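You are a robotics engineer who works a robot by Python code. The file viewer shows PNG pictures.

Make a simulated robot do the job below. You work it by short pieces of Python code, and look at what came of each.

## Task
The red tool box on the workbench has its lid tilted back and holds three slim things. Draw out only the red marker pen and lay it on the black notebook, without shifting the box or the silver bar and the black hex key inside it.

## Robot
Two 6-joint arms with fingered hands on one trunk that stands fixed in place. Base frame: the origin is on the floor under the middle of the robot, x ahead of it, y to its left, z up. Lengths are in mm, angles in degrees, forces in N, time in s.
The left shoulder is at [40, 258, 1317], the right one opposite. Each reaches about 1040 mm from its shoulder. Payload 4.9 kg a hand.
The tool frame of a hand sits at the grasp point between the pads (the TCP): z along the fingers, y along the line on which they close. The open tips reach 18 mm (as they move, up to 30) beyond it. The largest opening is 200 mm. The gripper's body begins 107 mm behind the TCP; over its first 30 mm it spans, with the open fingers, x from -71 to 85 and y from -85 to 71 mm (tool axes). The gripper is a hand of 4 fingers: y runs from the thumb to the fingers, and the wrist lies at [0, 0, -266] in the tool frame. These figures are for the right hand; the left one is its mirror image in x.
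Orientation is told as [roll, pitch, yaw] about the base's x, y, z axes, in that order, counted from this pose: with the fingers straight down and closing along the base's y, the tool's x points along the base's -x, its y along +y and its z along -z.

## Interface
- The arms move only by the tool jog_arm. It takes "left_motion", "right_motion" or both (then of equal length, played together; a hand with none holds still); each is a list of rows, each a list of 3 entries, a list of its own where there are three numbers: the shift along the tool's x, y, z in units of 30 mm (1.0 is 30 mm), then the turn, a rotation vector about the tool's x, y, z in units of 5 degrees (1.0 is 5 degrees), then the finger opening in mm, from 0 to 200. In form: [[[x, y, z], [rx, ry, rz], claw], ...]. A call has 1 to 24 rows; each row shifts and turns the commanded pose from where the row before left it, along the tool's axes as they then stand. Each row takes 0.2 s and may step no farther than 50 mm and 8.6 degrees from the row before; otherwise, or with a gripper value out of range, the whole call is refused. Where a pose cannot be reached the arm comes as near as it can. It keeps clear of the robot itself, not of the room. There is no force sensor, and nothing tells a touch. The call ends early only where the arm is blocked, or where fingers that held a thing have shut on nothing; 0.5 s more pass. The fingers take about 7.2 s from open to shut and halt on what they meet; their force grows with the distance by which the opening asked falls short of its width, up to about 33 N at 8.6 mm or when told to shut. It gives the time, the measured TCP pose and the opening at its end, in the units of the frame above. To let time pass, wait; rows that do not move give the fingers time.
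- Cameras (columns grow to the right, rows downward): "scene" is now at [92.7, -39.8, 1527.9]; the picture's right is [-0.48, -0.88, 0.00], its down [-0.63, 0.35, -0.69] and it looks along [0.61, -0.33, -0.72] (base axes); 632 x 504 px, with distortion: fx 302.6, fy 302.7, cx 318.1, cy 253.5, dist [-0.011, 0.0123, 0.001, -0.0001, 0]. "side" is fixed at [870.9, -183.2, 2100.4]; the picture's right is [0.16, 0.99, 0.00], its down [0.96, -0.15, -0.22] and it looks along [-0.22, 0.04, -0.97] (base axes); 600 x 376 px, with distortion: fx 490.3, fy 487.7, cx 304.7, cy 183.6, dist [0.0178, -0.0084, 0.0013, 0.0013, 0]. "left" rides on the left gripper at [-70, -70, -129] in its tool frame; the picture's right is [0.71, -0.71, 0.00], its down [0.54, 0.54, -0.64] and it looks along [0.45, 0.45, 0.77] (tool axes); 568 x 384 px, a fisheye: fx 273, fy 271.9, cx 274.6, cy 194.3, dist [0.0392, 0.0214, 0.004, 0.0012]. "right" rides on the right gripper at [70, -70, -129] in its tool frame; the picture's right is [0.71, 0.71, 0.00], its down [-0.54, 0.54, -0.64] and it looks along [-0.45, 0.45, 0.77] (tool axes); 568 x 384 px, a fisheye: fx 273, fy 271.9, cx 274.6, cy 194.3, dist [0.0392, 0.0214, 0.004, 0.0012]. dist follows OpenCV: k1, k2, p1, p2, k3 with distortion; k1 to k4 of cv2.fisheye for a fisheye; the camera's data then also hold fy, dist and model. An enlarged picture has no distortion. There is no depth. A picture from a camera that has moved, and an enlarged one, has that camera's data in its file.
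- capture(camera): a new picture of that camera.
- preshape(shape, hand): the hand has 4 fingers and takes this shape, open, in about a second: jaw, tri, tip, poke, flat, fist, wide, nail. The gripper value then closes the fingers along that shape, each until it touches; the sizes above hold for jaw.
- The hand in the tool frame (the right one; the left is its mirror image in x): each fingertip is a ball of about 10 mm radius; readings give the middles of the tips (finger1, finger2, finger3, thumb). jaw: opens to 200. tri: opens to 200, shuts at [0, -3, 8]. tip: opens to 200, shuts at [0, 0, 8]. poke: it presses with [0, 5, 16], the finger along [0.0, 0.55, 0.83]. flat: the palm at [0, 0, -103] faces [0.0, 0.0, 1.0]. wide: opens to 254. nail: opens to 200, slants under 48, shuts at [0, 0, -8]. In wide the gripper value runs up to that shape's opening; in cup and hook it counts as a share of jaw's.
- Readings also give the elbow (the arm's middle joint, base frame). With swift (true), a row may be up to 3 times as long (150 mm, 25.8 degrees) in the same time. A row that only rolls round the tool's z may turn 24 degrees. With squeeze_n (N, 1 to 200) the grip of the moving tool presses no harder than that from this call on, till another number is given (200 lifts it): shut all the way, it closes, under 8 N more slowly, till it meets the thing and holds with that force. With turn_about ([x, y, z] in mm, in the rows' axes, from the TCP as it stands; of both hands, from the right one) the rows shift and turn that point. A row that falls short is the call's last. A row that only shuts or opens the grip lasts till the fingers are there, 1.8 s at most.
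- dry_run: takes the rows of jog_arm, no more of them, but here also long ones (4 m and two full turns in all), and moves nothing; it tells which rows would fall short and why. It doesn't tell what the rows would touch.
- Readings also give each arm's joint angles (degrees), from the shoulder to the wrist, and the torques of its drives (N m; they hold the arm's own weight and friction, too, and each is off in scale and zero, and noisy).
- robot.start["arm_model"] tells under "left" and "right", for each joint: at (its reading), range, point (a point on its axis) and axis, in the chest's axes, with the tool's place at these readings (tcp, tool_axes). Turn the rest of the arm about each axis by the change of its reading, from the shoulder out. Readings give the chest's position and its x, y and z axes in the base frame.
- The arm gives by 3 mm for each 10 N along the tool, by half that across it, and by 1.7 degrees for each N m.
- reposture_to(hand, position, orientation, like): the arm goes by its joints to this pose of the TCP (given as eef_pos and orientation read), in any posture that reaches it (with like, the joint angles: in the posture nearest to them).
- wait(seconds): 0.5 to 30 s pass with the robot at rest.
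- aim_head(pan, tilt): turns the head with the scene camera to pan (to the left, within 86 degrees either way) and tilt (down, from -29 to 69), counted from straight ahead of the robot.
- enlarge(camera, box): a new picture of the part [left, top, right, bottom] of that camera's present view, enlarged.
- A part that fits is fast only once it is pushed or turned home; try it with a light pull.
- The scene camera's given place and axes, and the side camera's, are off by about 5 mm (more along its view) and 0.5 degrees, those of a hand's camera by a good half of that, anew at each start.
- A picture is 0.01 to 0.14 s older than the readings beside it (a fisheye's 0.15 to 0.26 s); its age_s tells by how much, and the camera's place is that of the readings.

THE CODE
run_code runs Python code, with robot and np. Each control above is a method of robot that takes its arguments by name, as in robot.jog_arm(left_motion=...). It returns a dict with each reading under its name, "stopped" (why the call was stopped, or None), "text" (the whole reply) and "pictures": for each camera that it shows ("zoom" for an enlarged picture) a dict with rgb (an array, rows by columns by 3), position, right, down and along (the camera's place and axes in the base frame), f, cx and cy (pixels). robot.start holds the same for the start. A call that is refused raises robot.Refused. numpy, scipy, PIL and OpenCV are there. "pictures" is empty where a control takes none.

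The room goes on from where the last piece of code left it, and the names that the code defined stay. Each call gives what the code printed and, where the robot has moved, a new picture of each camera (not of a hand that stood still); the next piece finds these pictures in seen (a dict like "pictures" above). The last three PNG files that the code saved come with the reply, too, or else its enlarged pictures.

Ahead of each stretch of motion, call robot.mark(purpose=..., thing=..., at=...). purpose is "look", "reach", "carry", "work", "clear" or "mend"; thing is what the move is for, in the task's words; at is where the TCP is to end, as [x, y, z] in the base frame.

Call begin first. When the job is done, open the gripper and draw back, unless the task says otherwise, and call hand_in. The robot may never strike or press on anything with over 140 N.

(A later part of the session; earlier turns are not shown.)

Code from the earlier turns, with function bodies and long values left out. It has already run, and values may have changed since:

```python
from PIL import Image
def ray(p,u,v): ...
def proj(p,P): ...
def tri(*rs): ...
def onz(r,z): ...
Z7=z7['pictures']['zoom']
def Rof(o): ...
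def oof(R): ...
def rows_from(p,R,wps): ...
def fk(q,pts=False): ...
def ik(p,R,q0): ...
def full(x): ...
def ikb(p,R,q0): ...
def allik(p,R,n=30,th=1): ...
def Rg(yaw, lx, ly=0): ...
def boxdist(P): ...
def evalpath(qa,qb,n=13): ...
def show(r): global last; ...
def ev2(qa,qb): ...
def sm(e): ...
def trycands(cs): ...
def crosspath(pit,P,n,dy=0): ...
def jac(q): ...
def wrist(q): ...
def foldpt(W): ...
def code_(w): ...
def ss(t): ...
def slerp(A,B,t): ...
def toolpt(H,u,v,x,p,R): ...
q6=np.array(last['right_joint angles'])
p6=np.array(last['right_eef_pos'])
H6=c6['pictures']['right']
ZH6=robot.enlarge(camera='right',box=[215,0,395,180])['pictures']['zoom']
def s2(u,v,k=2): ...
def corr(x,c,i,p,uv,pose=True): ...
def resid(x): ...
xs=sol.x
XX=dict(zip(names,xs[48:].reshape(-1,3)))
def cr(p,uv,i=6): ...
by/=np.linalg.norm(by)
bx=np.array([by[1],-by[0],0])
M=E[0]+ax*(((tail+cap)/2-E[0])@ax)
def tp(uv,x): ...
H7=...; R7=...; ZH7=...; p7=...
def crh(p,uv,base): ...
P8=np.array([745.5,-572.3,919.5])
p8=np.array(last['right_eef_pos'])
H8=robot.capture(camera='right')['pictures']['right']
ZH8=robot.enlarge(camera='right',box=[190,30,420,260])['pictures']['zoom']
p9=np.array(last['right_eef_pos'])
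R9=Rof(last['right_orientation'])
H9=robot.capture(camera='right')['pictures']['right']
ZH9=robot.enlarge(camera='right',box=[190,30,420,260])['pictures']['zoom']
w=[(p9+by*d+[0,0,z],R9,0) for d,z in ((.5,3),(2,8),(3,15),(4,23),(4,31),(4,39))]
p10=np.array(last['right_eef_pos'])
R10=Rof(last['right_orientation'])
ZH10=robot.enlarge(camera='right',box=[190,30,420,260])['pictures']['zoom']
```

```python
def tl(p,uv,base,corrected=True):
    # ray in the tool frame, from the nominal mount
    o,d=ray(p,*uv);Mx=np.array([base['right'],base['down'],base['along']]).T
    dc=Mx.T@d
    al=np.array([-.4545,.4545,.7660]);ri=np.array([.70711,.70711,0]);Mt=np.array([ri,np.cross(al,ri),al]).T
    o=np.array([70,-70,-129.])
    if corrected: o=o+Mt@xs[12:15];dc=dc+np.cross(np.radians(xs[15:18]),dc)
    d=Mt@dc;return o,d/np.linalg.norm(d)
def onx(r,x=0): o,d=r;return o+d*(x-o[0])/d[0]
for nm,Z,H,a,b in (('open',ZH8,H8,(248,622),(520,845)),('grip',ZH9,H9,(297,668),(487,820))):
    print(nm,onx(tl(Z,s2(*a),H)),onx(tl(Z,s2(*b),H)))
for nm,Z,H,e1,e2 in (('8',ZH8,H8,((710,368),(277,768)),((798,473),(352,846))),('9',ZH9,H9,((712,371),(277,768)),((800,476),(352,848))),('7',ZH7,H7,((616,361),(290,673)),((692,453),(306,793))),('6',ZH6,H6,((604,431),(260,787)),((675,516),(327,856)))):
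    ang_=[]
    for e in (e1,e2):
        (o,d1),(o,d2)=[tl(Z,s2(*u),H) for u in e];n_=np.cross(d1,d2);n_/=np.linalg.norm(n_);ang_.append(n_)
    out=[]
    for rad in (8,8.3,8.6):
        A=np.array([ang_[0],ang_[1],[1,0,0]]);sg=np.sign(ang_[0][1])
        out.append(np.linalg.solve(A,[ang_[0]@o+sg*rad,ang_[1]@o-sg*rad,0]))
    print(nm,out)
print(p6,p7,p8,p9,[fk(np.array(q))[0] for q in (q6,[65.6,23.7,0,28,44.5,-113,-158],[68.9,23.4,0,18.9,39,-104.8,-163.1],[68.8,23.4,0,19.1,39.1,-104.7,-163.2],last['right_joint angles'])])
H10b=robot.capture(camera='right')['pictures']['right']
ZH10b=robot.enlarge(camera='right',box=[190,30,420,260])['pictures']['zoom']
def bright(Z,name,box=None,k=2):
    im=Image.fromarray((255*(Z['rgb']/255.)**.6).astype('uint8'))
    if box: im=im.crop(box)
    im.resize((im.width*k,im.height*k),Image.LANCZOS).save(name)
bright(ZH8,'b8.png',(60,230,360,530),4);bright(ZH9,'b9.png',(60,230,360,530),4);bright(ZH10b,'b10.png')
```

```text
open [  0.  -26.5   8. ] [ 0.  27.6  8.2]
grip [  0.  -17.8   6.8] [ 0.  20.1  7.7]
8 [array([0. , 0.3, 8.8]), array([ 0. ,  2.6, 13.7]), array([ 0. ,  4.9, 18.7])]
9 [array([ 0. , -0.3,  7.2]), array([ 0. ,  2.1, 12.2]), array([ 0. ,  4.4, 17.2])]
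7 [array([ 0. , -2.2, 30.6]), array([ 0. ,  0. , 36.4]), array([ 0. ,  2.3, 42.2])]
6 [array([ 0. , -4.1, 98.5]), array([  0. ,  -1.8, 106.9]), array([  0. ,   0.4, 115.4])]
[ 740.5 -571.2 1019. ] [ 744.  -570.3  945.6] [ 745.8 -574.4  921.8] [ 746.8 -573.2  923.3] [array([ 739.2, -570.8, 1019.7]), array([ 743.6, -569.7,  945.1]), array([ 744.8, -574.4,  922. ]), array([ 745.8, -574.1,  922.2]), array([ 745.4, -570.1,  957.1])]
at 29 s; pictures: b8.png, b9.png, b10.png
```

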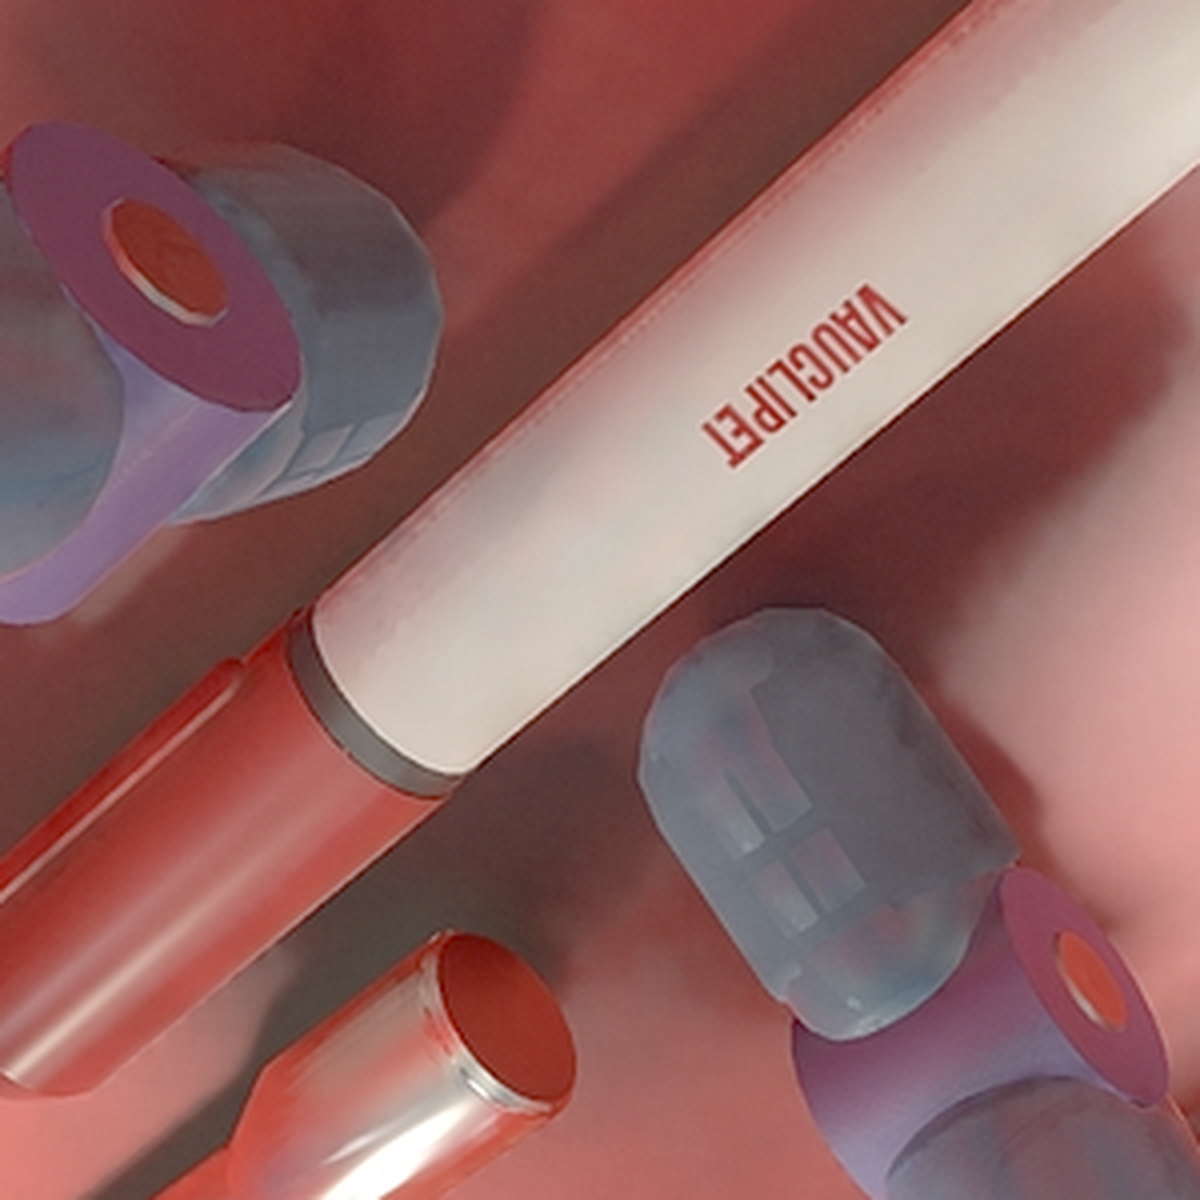

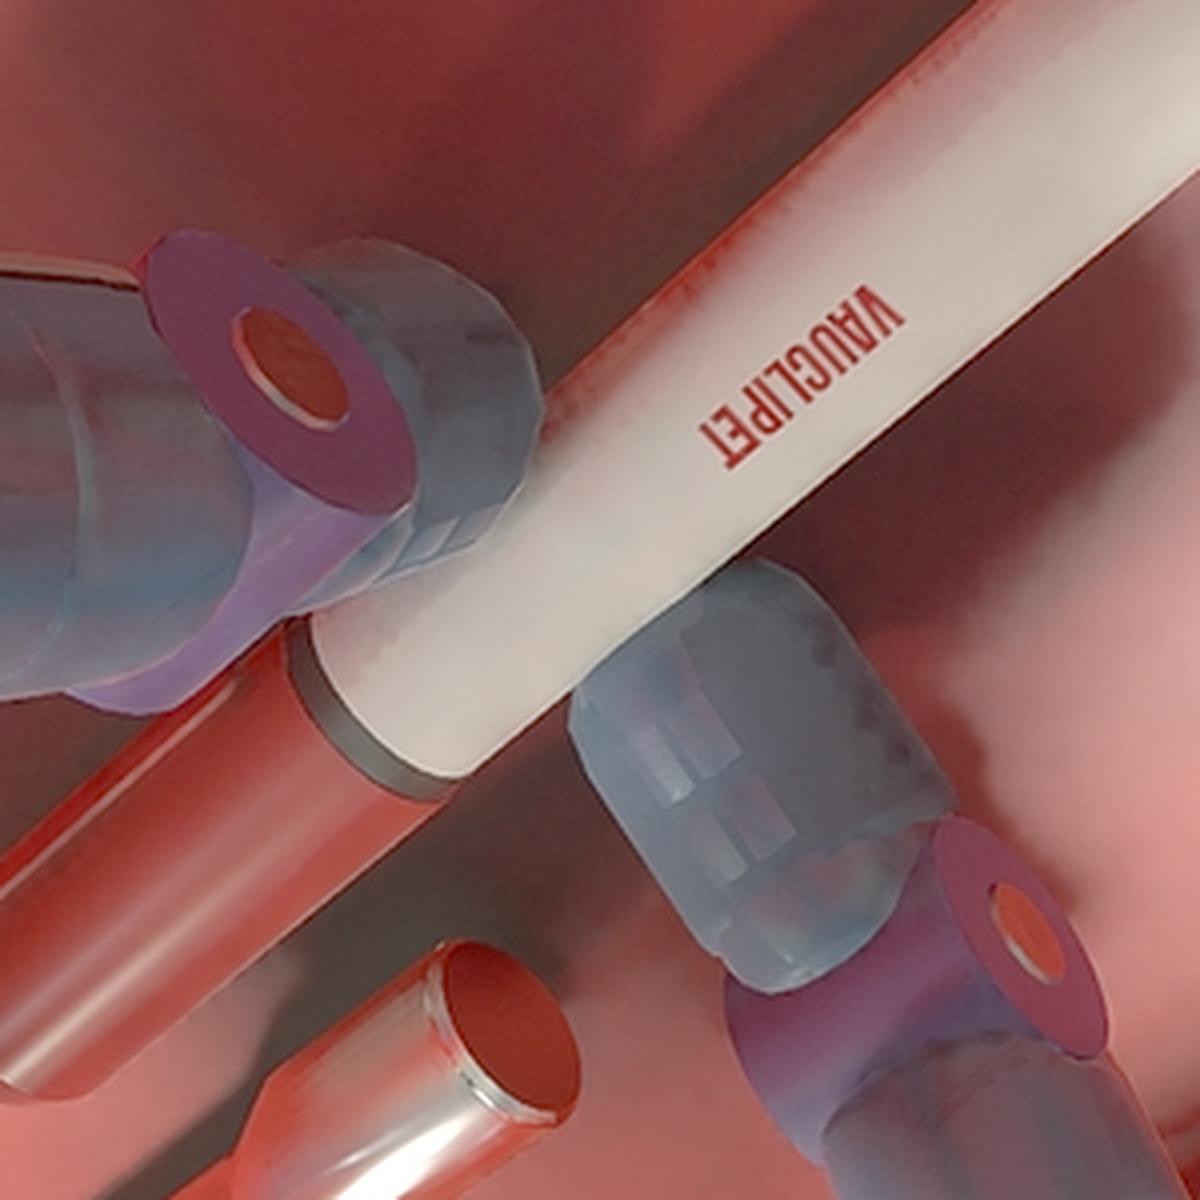

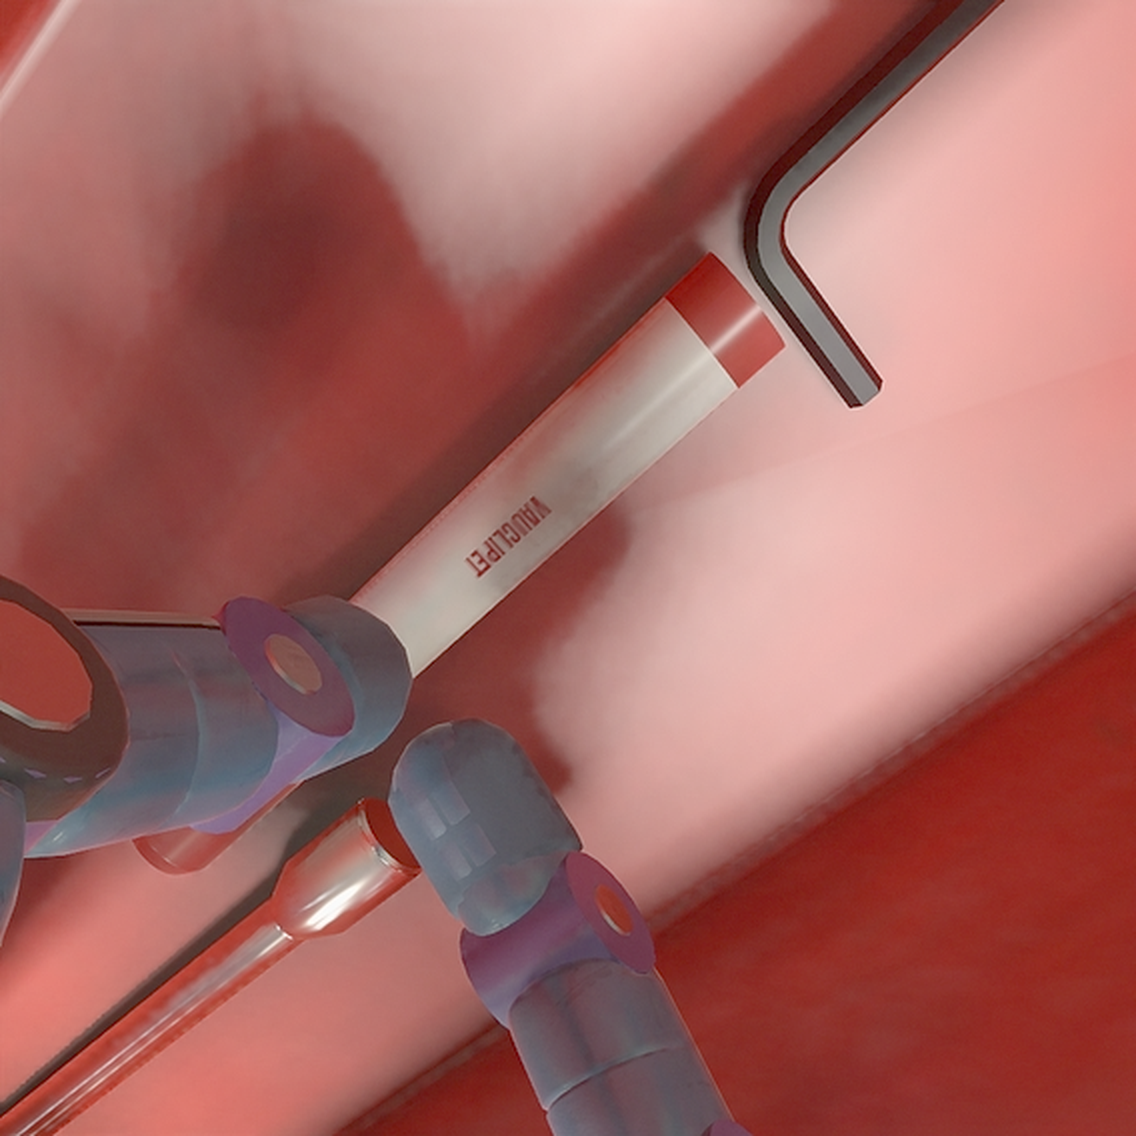

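```python
P11=np.array([706,-566,1070.]);R11=Rg(81.5,3,1.5)
w=[];n=7
for i in range(1,n+1):
    t=i/n;P=p10.copy();P[:2]+=(P11-p10)[:2]*ss((t-.5)*2);P[2]+=(P11-p10)[2]*ss(t*1.1);w.append((P,slerp(R10,R11,ss(t)),min(5*i,28)));print(P)
t=robot.dry_run(right_motion=rows_from(p10,R10,w))['text'].split('\n')[0];print(t)
if 'every row' in t:
    robot.mark(purpose='mend',thing='red marker pen',at=P11.tolist())
    show(robot.jog_arm(right_motion=rows_from(p10,R10,w),squeeze_n=200))
    if last['stopped'] is None and np.linalg.norm(np.array(last['right_eef_pos'])-P11)<6:
        show(robot.preshape(shape='nail',hand='right'))
```

```text
[ 747.2 -569.9  966.1]
[ 747.2 -569.9  984.8]
[ 747.2 -569.9 1009.6]
[ 744.9 -569.7 1035.3]
[ 731.  -568.4 1056.9]
[ 714.2 -566.8 1069. ]
[ 706. -566. 1070.]
every row is in reach
stopped None t 30.9
  right_eef_pos [705.4, -566.6, 1068.8]
  right_orientation [-3.3, 1.7, 81.3]
  right_finger_gap 29.8
  right_shape tip
  right_fingertips [[146.5, 0.1, -13.0], [-0.6, 23.9, 8.1], [-145.2, -0.1, -13.2], [-0.1, -24.5, 8.0]]
  right_joint angles [60.5, 28.1, 0.0, 54.1, 75.1, -149.3, -128.6]
  right_joint torques [31.87, 7.69, 0.03, 6.81, 0.24, -0.07, -0.14]
  right_elbow [343.6, -433.7, 1185.4]
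  right joints allow a turn about the tool's z of [300.0, -40.0]
stopped None t 31.9
  right_eef_pos [705.6, -566.2, 1068.8]
  right_orientation [-3.1, 1.5, 81.3]
  right_finger_gap 192.4
  right_shape nail
  right_fingertips [[146.5, 0.1, -13.0], [0.5, 107.8, 8.0], [-145.2, -0.1, -13.2], [0.2, -110.3, 8.7]]
  right_joint angles [60.7, 28.0, 0.0, 53.7, 75.1, -149.4, -128.7]
  right_joint torques [31.38, 8.47, -0.46, 6.95, 0.27, -0.01, -0.11]
  right_elbow [343.2, -434.0, 1185.2]
at 32 s; pictures: scene, right, side
```

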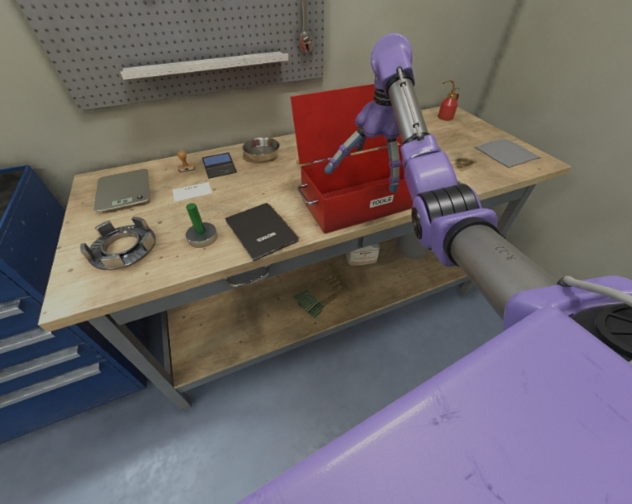

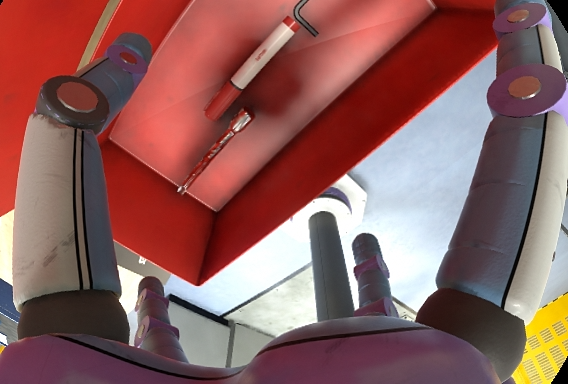

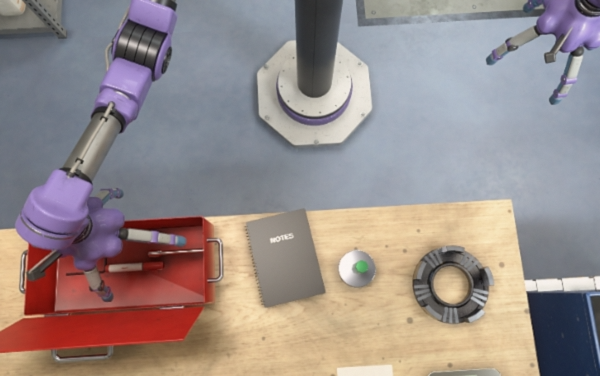

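```python
p11=np.array(last['right_eef_pos']);R11m=Rof(last['right_orientation'])
P12=np.array([745.8,-570,1025.])
w=[(p11,R11m,150)];n=23
for i in range(1,n+1):
    t=i/n;P=p11.copy();P[:2]+=(P12-p11)[:2]*ss(t*1.2);P[2]+=(P12-p11)[2]*ss((t-.4)/.6);w.append((P,R11m,27))
robot.mark(purpose='reach',thing='red marker pen',at=P12.tolist())
show(robot.jog_arm(right_motion=rows_from(p11,R11m,w)))
p12=np.array(last['right_eef_pos']);R12=Rof(last['right_orientation'])
H12=robot.capture(camera='right')['pictures']['right']
ZH12=robot.enlarge(camera='right',box=[190,0,420,230])['pictures']['zoom']
Image.fromarray((255*(H12['rgb']/255.)**.7).astype('uint8')).resize((1420,960),Image.LANCZOS).save('h12.png')
bright(ZH12,'b12.png')
ZD12=robot.enlarge(camera='side',box=[15,205,225,337])['pictures']['zoom'];bright(ZD12,'d12.png')
```

```text
stopped None t 40.1
  right_eef_pos [746.0, -570.0, 1026.5]
  right_orientation [-3.1, 1.5, 81.3]
  right_finger_gap 27.0
  right_shape nail
  right_fingertips [[146.5, 0.1, -13.0], [0.8, 23.3, -8.5], [-146.3, -0.2, -12.6], [-0.2, -23.0, -8.5]]
  right_joint angles [68.7, 24.8, 0.0, 34.0, 52.7, -126.1, -148.1]
  right_joint torques [33.1, 4.75, -0.3, 7.3, 0.27, -0.05, -0.08]
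  right_elbow [367.1, -414.4, 1223.0]
  right joints allow a turn about the tool's z of [320.0, -20.0]
at 40 s; pictures: scene, right, side, h12.png, b12.png, d12.png
```

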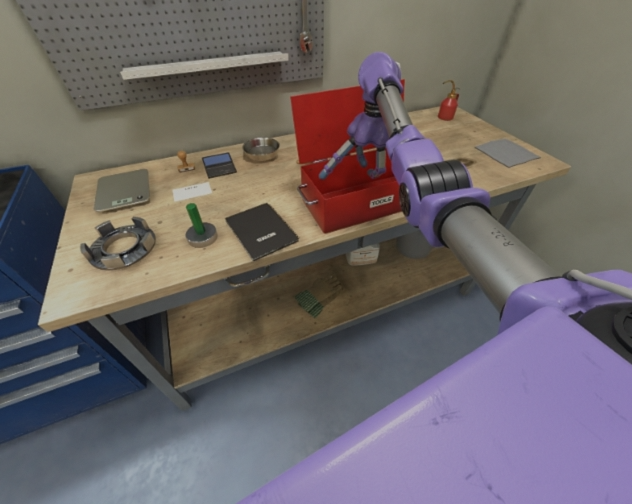

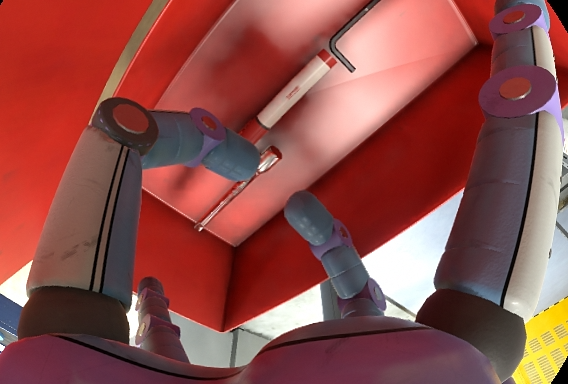

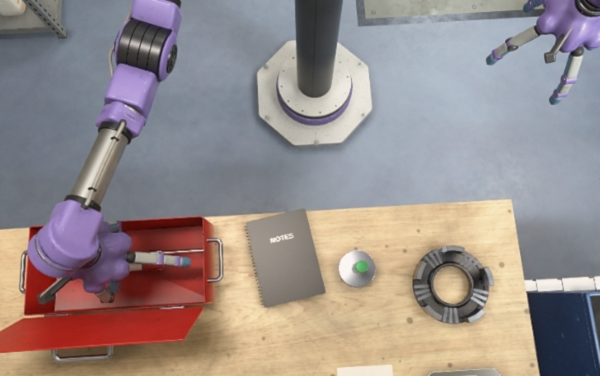

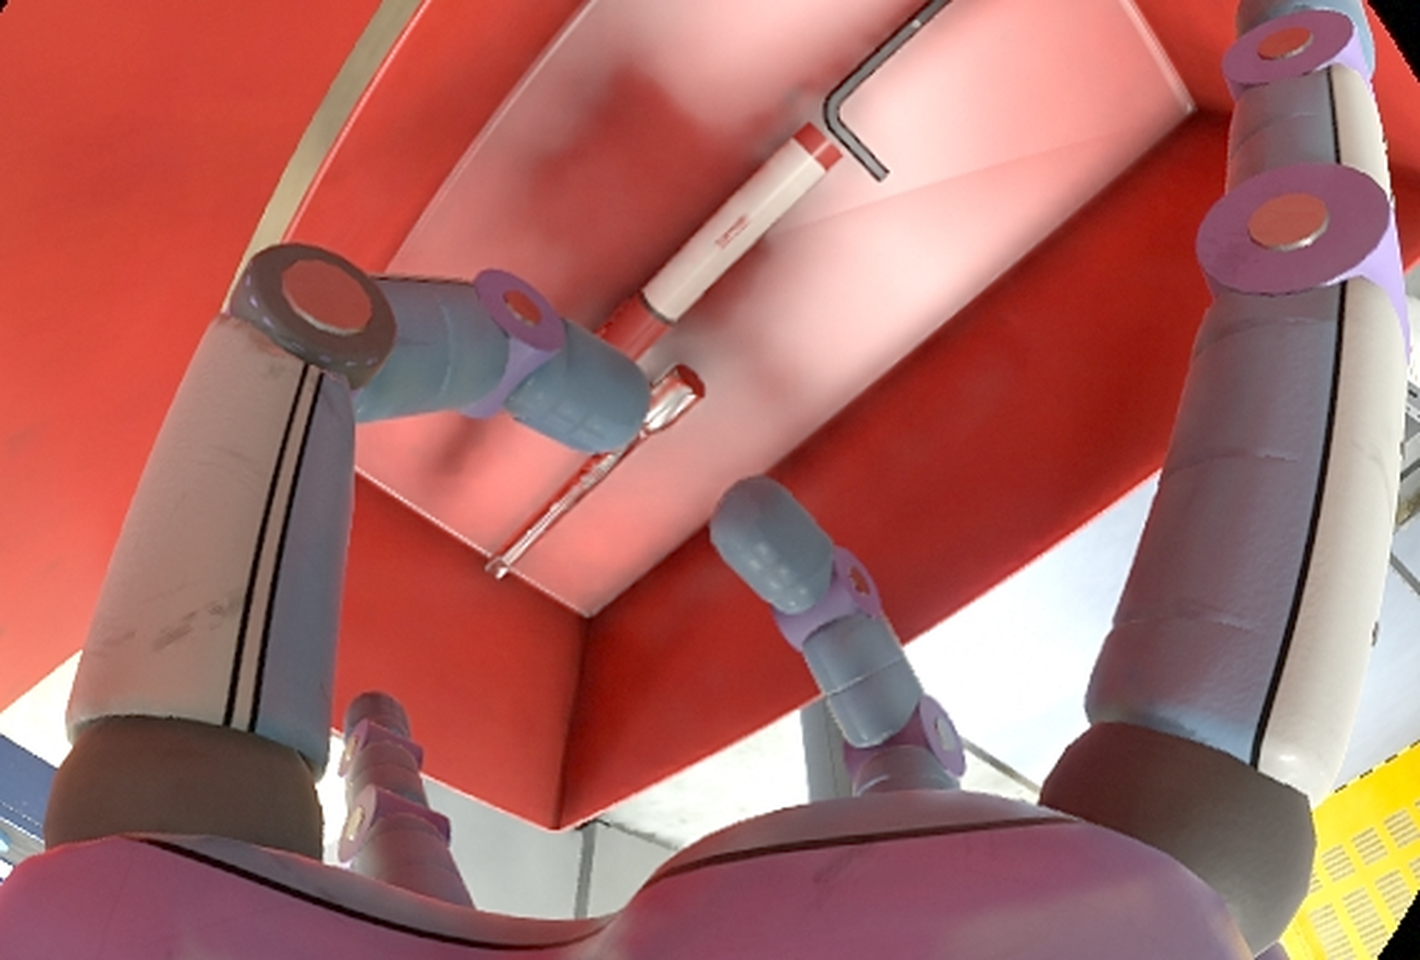

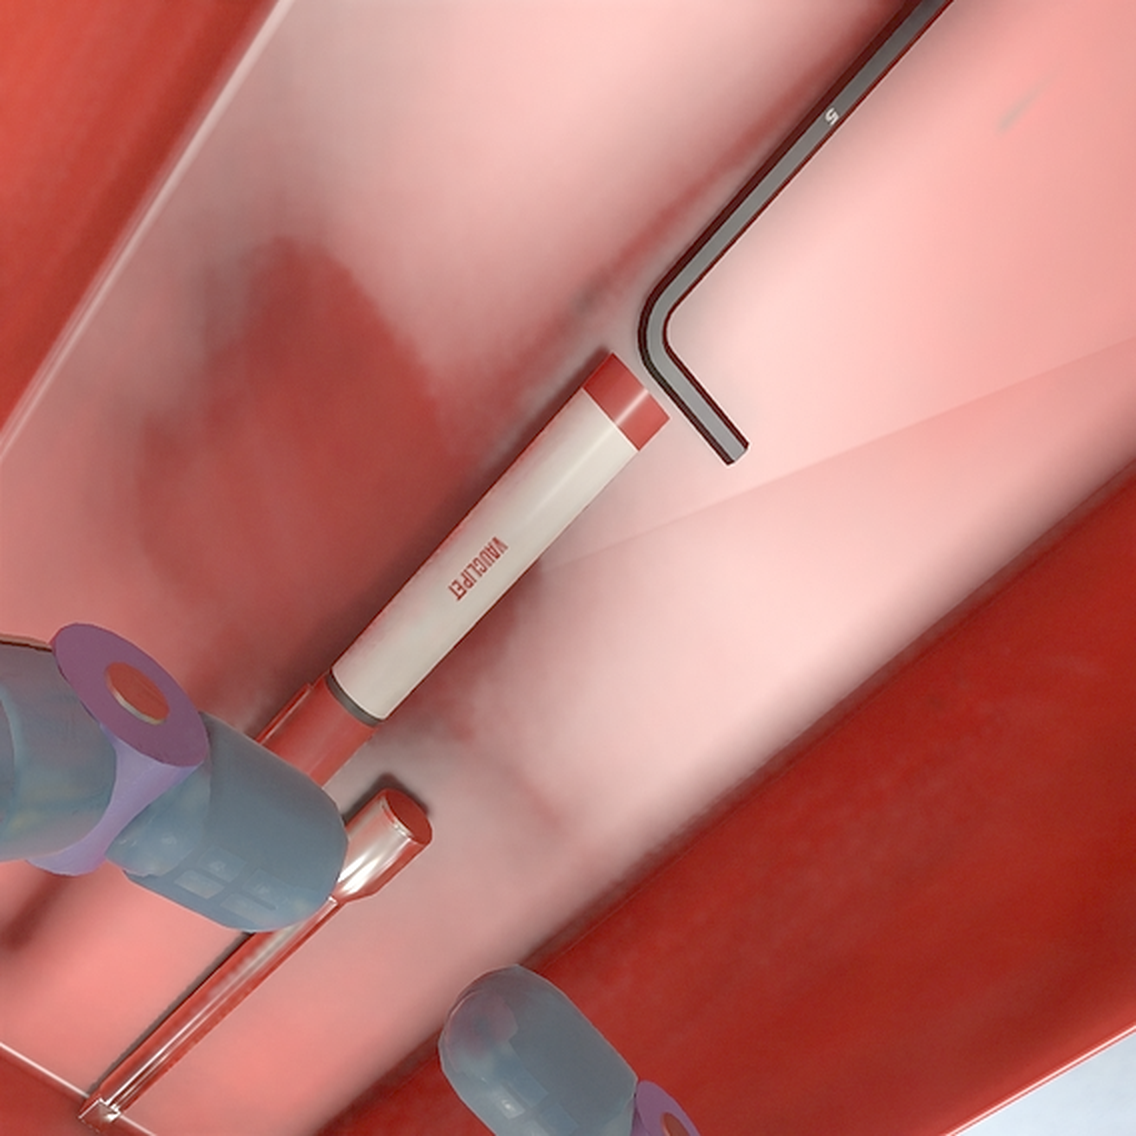

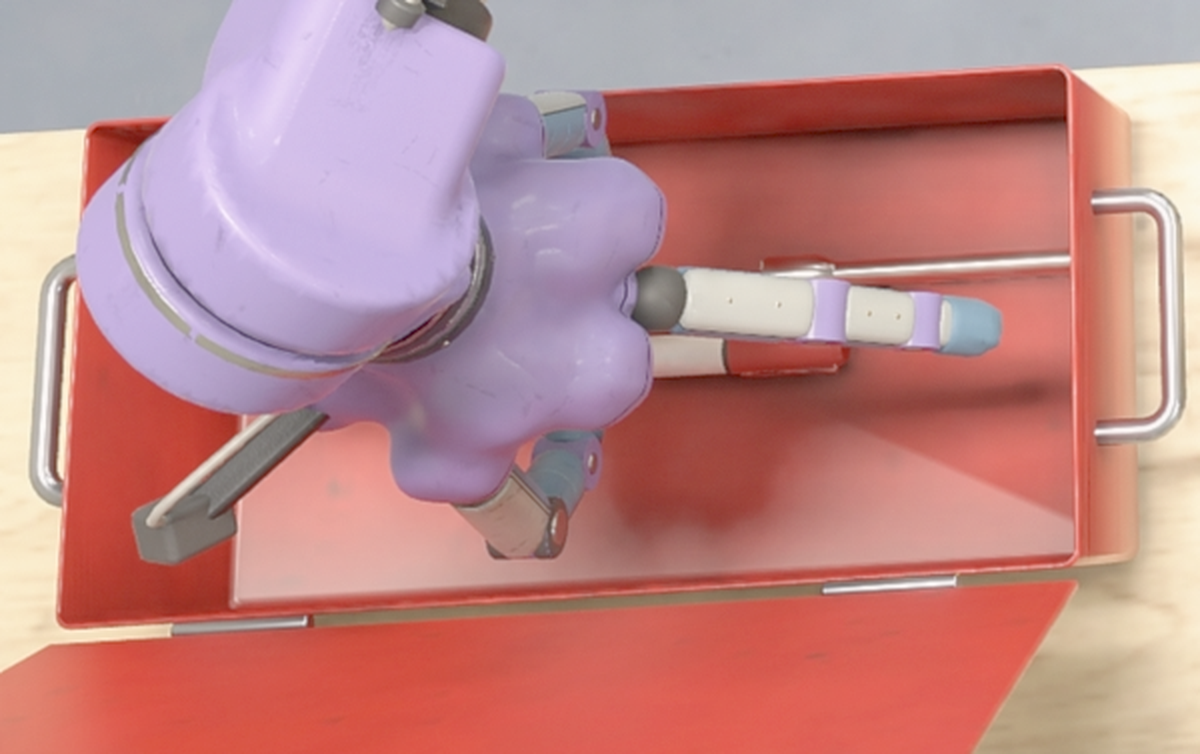

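```python
def cs(p,uv):
    o,d=corr(xs,'side',0,p,uv);return o,d/np.linalg.norm(d)
def bb(P): return np.array([(P-M)@bx,(P-M)@by,P[2]])
print('tcp',bb(p12),'knuckle mid',bb(p12+R12@[0,0,-50]))
for k,uv,z in (('f2 out',(590,91),1072),('f2 pin',(595,117),1072),('th out',(525,557),1080),('th pin',(557,525),1080),('near rim in',(640,93),1029),('near rim out',(640,88),1029),('far rim in',(600,588),1029),('far rim out',(600,594),1029),('f3 tip',(972,327),1035)):
    print(k,bb(onz(cs(ZD12,s2(*uv)),z)))
print('f3 true',bb(p12+R12@[-146.3,0,-12.6]))
for k,uv,x in (('tPIP',(327,296),13),('fPIP',(944,731),12),('fedge',(962,765),11),('tDIP',(521,308),11),('fDIP',(860,581),11)):
    print(k,onx(tl(H12,s2(*uv,2.5),H12),x))
for uv in ((1000,577),(700,757)): print('near rim',bb(onz(crh(H12,s2(*uv,2.5),H12),1029)))
for uv in ((900,365),(1150,153)): print('near floor',bb(onz(crh(H12,s2(*uv,2.5),H12),902)))
for a,b in (((580,387),(638,449)),((331,670),(386,718)),((610,351),(669,417))):
    (o,d1),(o,d2)=crh(ZH12,s2(*a),H12),crh(ZH12,s2(*b),H12);print('marker',bb(onz((o,(d1+d2)/2),910.5)))
print('hex',bb(onz(crh(ZH12,s2(831,116),H12),906.6)),bb(XX['hex5']),bb(onz(crh(ZH12,s2(740,457),H12),906.6)),bb(XX['hexs']))
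print('bar',bb(onz(crh(ZH12,s2(407,816),H12),910)),bb(onz(crh(ZH12,s2(100,1110),H12),908)))
print('hex end',bb(onz(cs(Z7,(56,252)),904)))
for lx,ly in ((3,1.5),(2.5,1.5),(2,2),(1.5,3),(1,3),(0,4),(0,6)):
    P=M+by*7+bx*.8;P[2]=902
    print(lx,ly,robot.dry_run(right_motion=rows_from(p12,R12,[(P+[0,0,30],Rg(81.5,lx,ly),27),(P,Rg(81.5,lx,ly),27)]))['text'].split('\n')[0][:110],ikb(P-[.8,0,0],Rg(81.5,lx,ly),[65,23,0,28,44,-113,-158]))
```

```text
tcp [   0.5    4.9 1026.5] knuckle mid [  -2.2    6.4 1076.4]
f2 out [ -85.8   19.8 1072. ]
f2 pin [ -76.    21.9 1072. ]
th out [  80.8    3.6 1080. ]
th pin [  70.4   14.6 1080. ]
near rim in [ -91.2   23.1 1029. ]
near rim out [ -93.2   23.  1029. ]
far rim in [  93.3   11.7 1029. ]
far rim out [  95.4   11.7 1029. ]
f3 tip [   6.3  151.4 1035. ]
f3 true [   7.7  151.3 1035.2]
tPIP [ 13.  -73.7 -49.7]
fPIP [ 12.  73. -48.]
fedge [ 11.   81.4 -53.9]
tDIP [ 11.  -49.5 -16.1]
fDIP [ 11.   49.1 -15.3]
near rim [ -89.1  -23.9 1029. ]
near rim [ -89.1   94.8 1029. ]
near floor [-90.9 -24.7 902. ]
near floor [ -91.  -160.2  902. ]
marker [  0.8 -56.8 910.5]
marker [  0.2  21.8 910.5]
marker [  0.9 -64.9 910.5]
hex [   7.4 -115.5  906.6] [   7.8 -115.9  906.7] [-25.8 -70.4 906.6] [-25.2 -70.8 906.6]
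bar [-30.1  38.1 910. ] [-29.6 182.4 908. ]
hex end [   7.8 -163.4  904. ]
3 1.5 every row is in reach (array([  67. ,   23.4,    0. ,   19.4,   40.2, -102.3, -161.6]), np.float64(8.43954262934272e-26))
2.5 1.5 every row is in reach (array([  69.9,   23.2,    0. ,   14.3,   37.8,  -99.8, -163.2]), np.float64(1.6197659421536658e-25))
2 2 every row is in reach (array([  72.5,   22.8,    0. ,    9.7,   34.9,  -97.2, -164.4]), np.float64(0.21753716744667365))
1.5 3 every row is in reach (array([  72.5,   22.5,    0. ,    9.7,   33.8,  -97.4, -163.8]), np.float64(0.8812372232030137))
1 3 right hand would fall short: row 2 (row 2: the arm is stretched; short by 11.0 mm and 0.0 degrees; no clear po (array([  72.6,   22.4,    0. ,    9.7,   33.8,  -97.8, -163.6]), np.float64(4.4012651818964335))
0 4 right hand would fall short: row 1, 2 (row 1: the arm is stretched; short by 6.0 mm and 0.0 degrees; no clear  (array([  72.6,   22. ,    0. ,    9.7,   32.6,  -98.3, -162.8]), np.float64(14.164699196303888))
0 6 right hand would fall short: row 2 (row 2: the arm is stretched; short by 19.0 mm and 0.0 degrees; no clear po (array([  72.6,   21.3,    0. ,    9.7,   30.3,  -97.9, -162. ]), np.float64(6.34472294972537))
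at 40 s; pictures: scene, side
```

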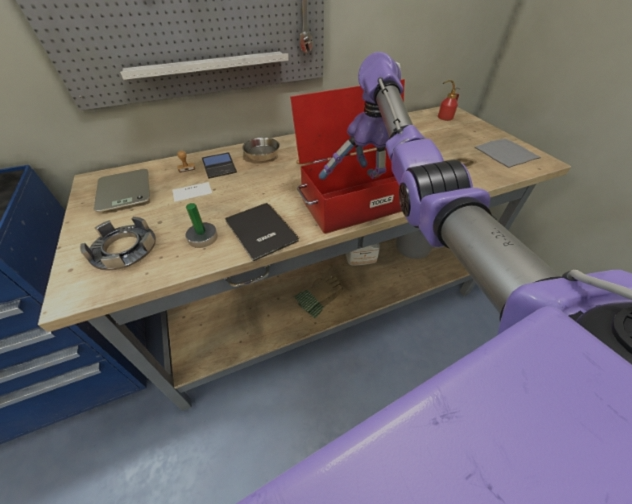

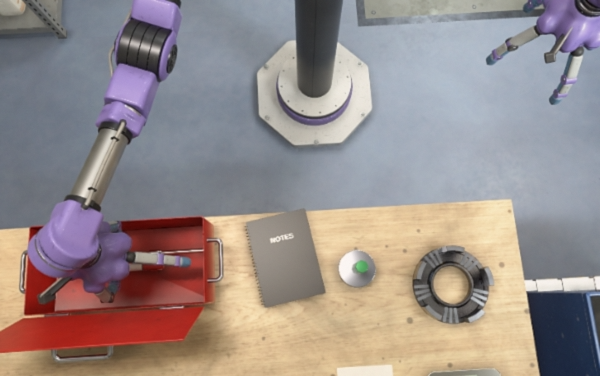

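```python
def BP(u,v,z): P=M+bx*u+by*v;P[2]=z;return P
w=[(BP(*a),R12,27) for a in ((2,5,1020),(3.5,5,1006),(3.5,5,988),(3.5,5,968),(3,5,950),(2,5,936),(1,5,926),(1,5,918),(1,5,912),(1,5,908),(1,5,906))]
robot.mark(purpose='reach',thing='red marker pen',at=w[-1][0].tolist())
show(robot.jog_arm(right_motion=rows_from(p12,R12,w)))
p13=np.array(last['right_eef_pos']);R13=Rof(last['right_orientation']);print(bb(p13),bb(fk(np.array(last['right_joint angles']))[0]))
H13=robot.capture(camera='right')['pictures']['right']
ZH13=robot.enlarge(camera='right',box=[190,50,420,280])['pictures']['zoom'];bright(ZH13,'b13.png')
```

```text
stopped None t 42.6
  right_eef_pos [746.9, -569.1, 906.3]
  right_orientation [-3.0, 1.5, 81.3]
  right_finger_gap 26.9
  right_shape nail
  right_fingertips [[146.5, 0.1, -13.0], [0.8, 23.3, -8.5], [-146.3, -0.2, -12.6], [-0.2, -23.0, -8.5]]
  right_joint angles [67.3, 23.5, 0.0, 19.5, 40.1, -102.8, -161.3]
  right_joint torques [32.5, 4.68, -0.47, 6.48, 0.21, 0.19, -0.16]
  right_elbow [368.1, -408.4, 1214.1]
  right joints allow a turn about the tool's z of [340.0, -10.0]
[  1.3   5.9 906.3] [  0.6   4.7 906.9]
at 43 s; pictures: scene, right, side, b13.png
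```

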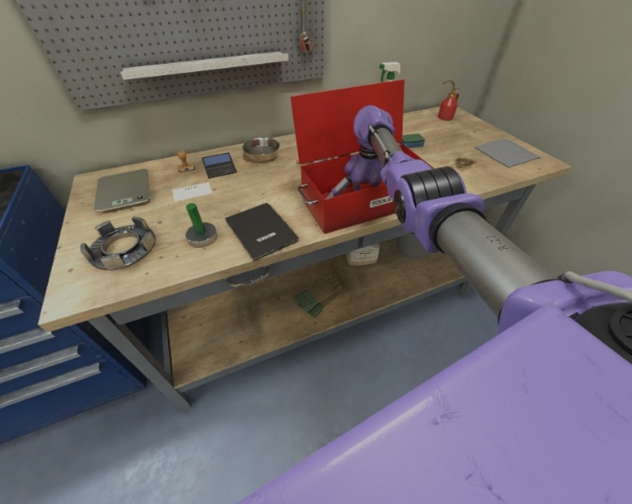

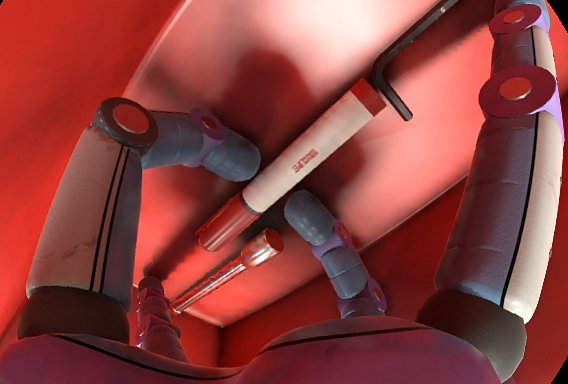

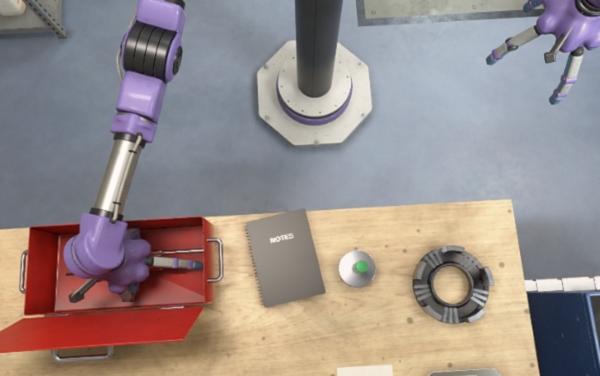

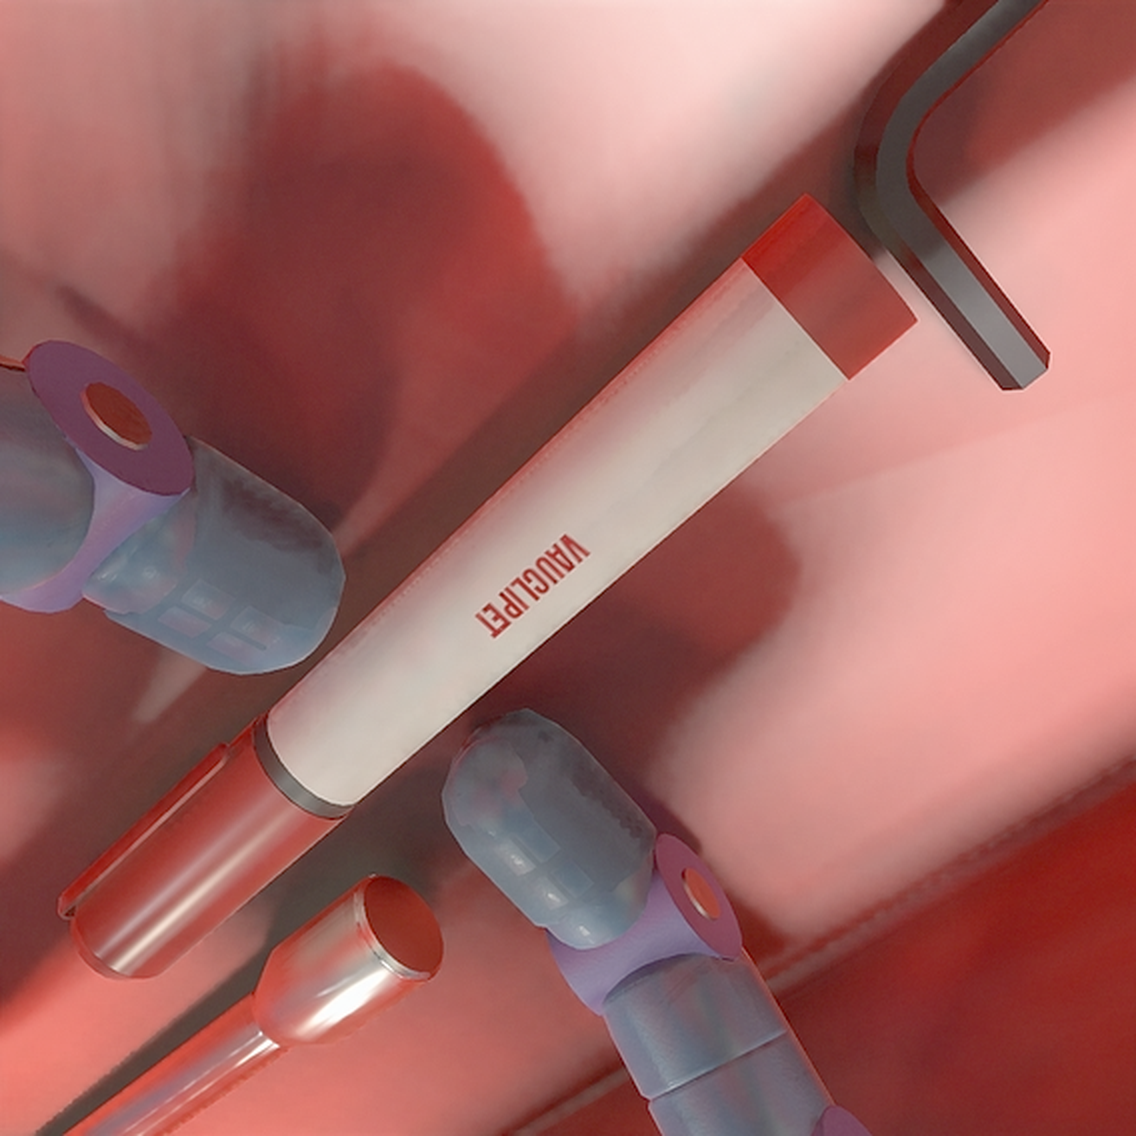

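```python
w=[(p13+[0,0,-1.5],R13,27),(p13+[0,0,-2.5],R13,27)]
robot.mark(purpose='reach',thing='red marker pen',at=w[-1][0].tolist())
show(robot.jog_arm(right_motion=rows_from(p13,R13,w)))
p14=np.array(last['right_eef_pos']);R14=Rof(last['right_orientation']);print(bb(p14),bb(fk(np.array(last['right_joint angles']))[0]))
H14=robot.capture(camera='right')['pictures']['right']
ZH14=robot.enlarge(camera='right',box=[190,50,420,280])['pictures']['zoom'];bright(ZH14,'b14.png')
```

```text
stopped None t 43.5
  right_eef_pos [745.8, -569.1, 906.8]
  right_orientation [-3.0, 1.6, 81.3]
  right_finger_gap 27.6
  right_shape nail
  right_fingertips [[146.5, 0.1, -13.0], [0.0, 21.8, -9.5], [-146.3, -0.2, -12.6], [-0.2, -23.0, -8.5]]
  right_joint angles [67.3, 23.4, 0.0, 19.1, 39.9, -102.5, -161.5]
  right_joint torques [30.34, 3.25, 0.48, 5.63, 0.42, 0.41, -0.11]
  right_elbow [371.5, -407.4, 1214.7]
  right joints allow a turn about the tool's z of [340.0, -10.0]
[  0.2   5.8 906.8] [ -0.4   5.8 903.9]
at 44 s; pictures: scene, side, b14.png
```

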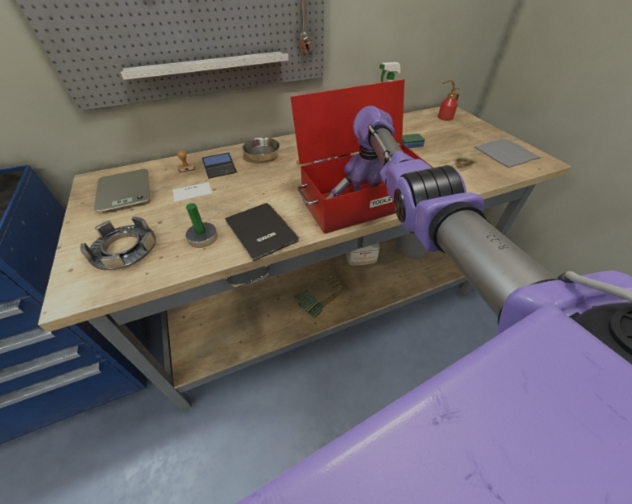

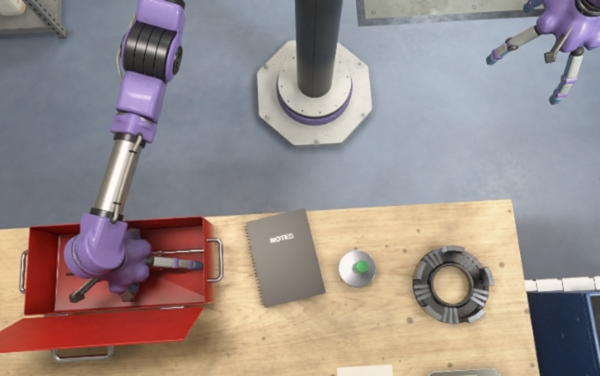

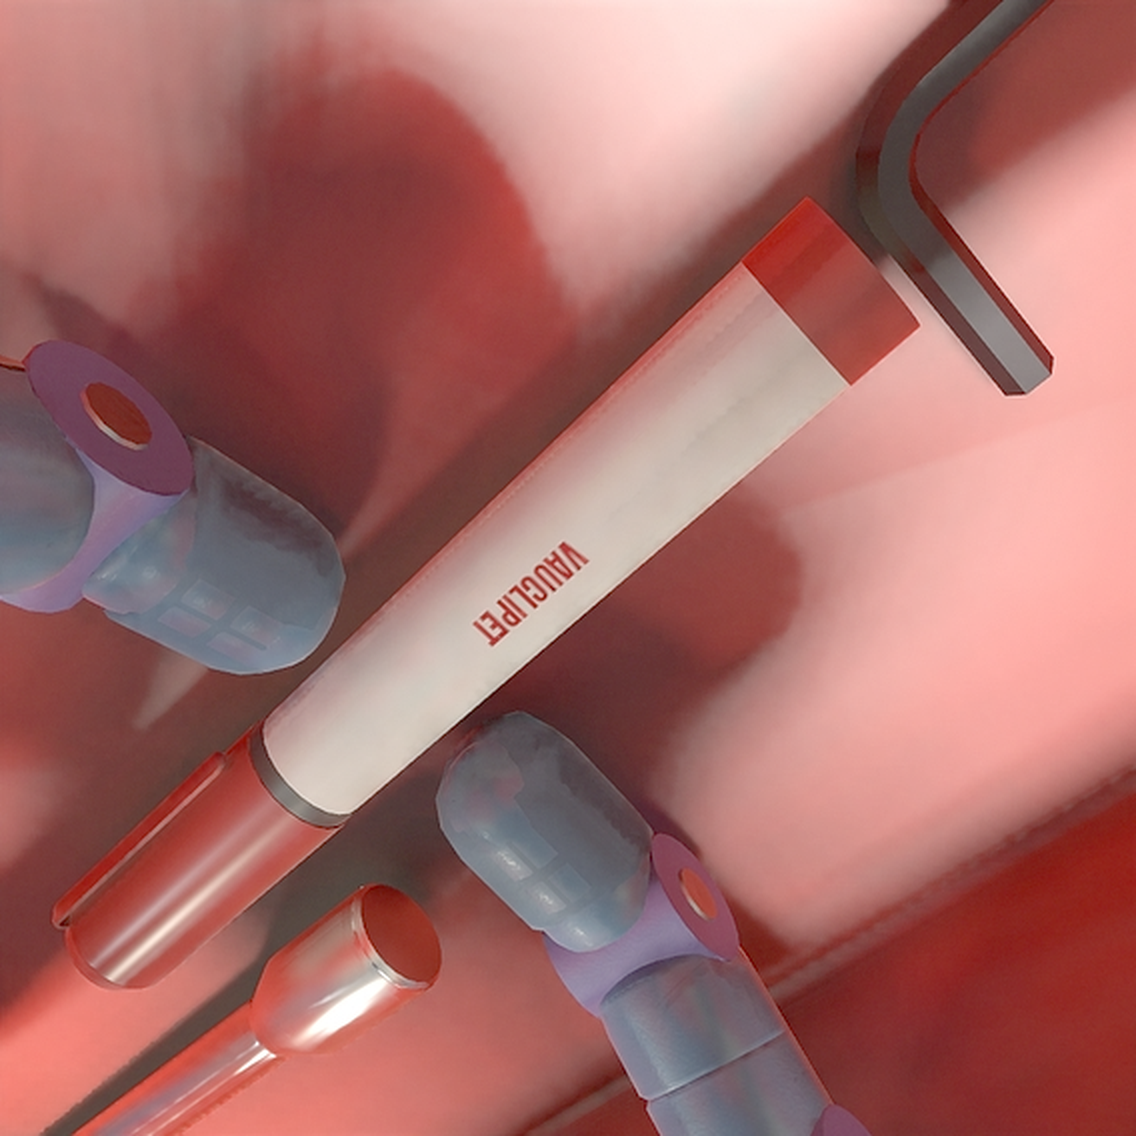

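```python
w=[(p14+[0,0,-1.2],R14,27),(p14+[0,0,-1.2],R14,0)]
show(robot.jog_arm(right_motion=rows_from(p14,R14,w),squeeze_n=5))
p15=np.array(last['right_eef_pos']);R15=Rof(last['right_orientation']);print(bb(p15))
H15=robot.capture(camera='right')['pictures']['right']
ZH15=robot.enlarge(camera='right',box=[190,50,420,280])['pictures']['zoom'];bright(ZH15,'b15.png')
```

```text
stopped None t 45.1
  right_eef_pos [746.7, -569.1, 904.6]
  right_orientation [-3.1, 1.1, 81.4]
  right_finger_gap 16.7
  right_shape nail
  right_fingertips [[135.8, -0.5, -6.1], [0.8, 17.7, -10.3], [-141.7, -0.4, -10.2], [0.0, -15.8, -9.0]]
  right_joint angles [67.4, 23.6, 0.0, 18.8, 40.4, -102.1, -161.8]
  right_joint torques [29.15, 5.88, 0.11, 5.57, 0.04, -0.07, -0.1]
  right_elbow [368.8, -406.1, 1215.7]
  right joints allow a turn about the tool's z of [340.0, -10.0]
[  1.1   5.9 904.6]
at 45 s; pictures: scene, right, side, b15.png
```

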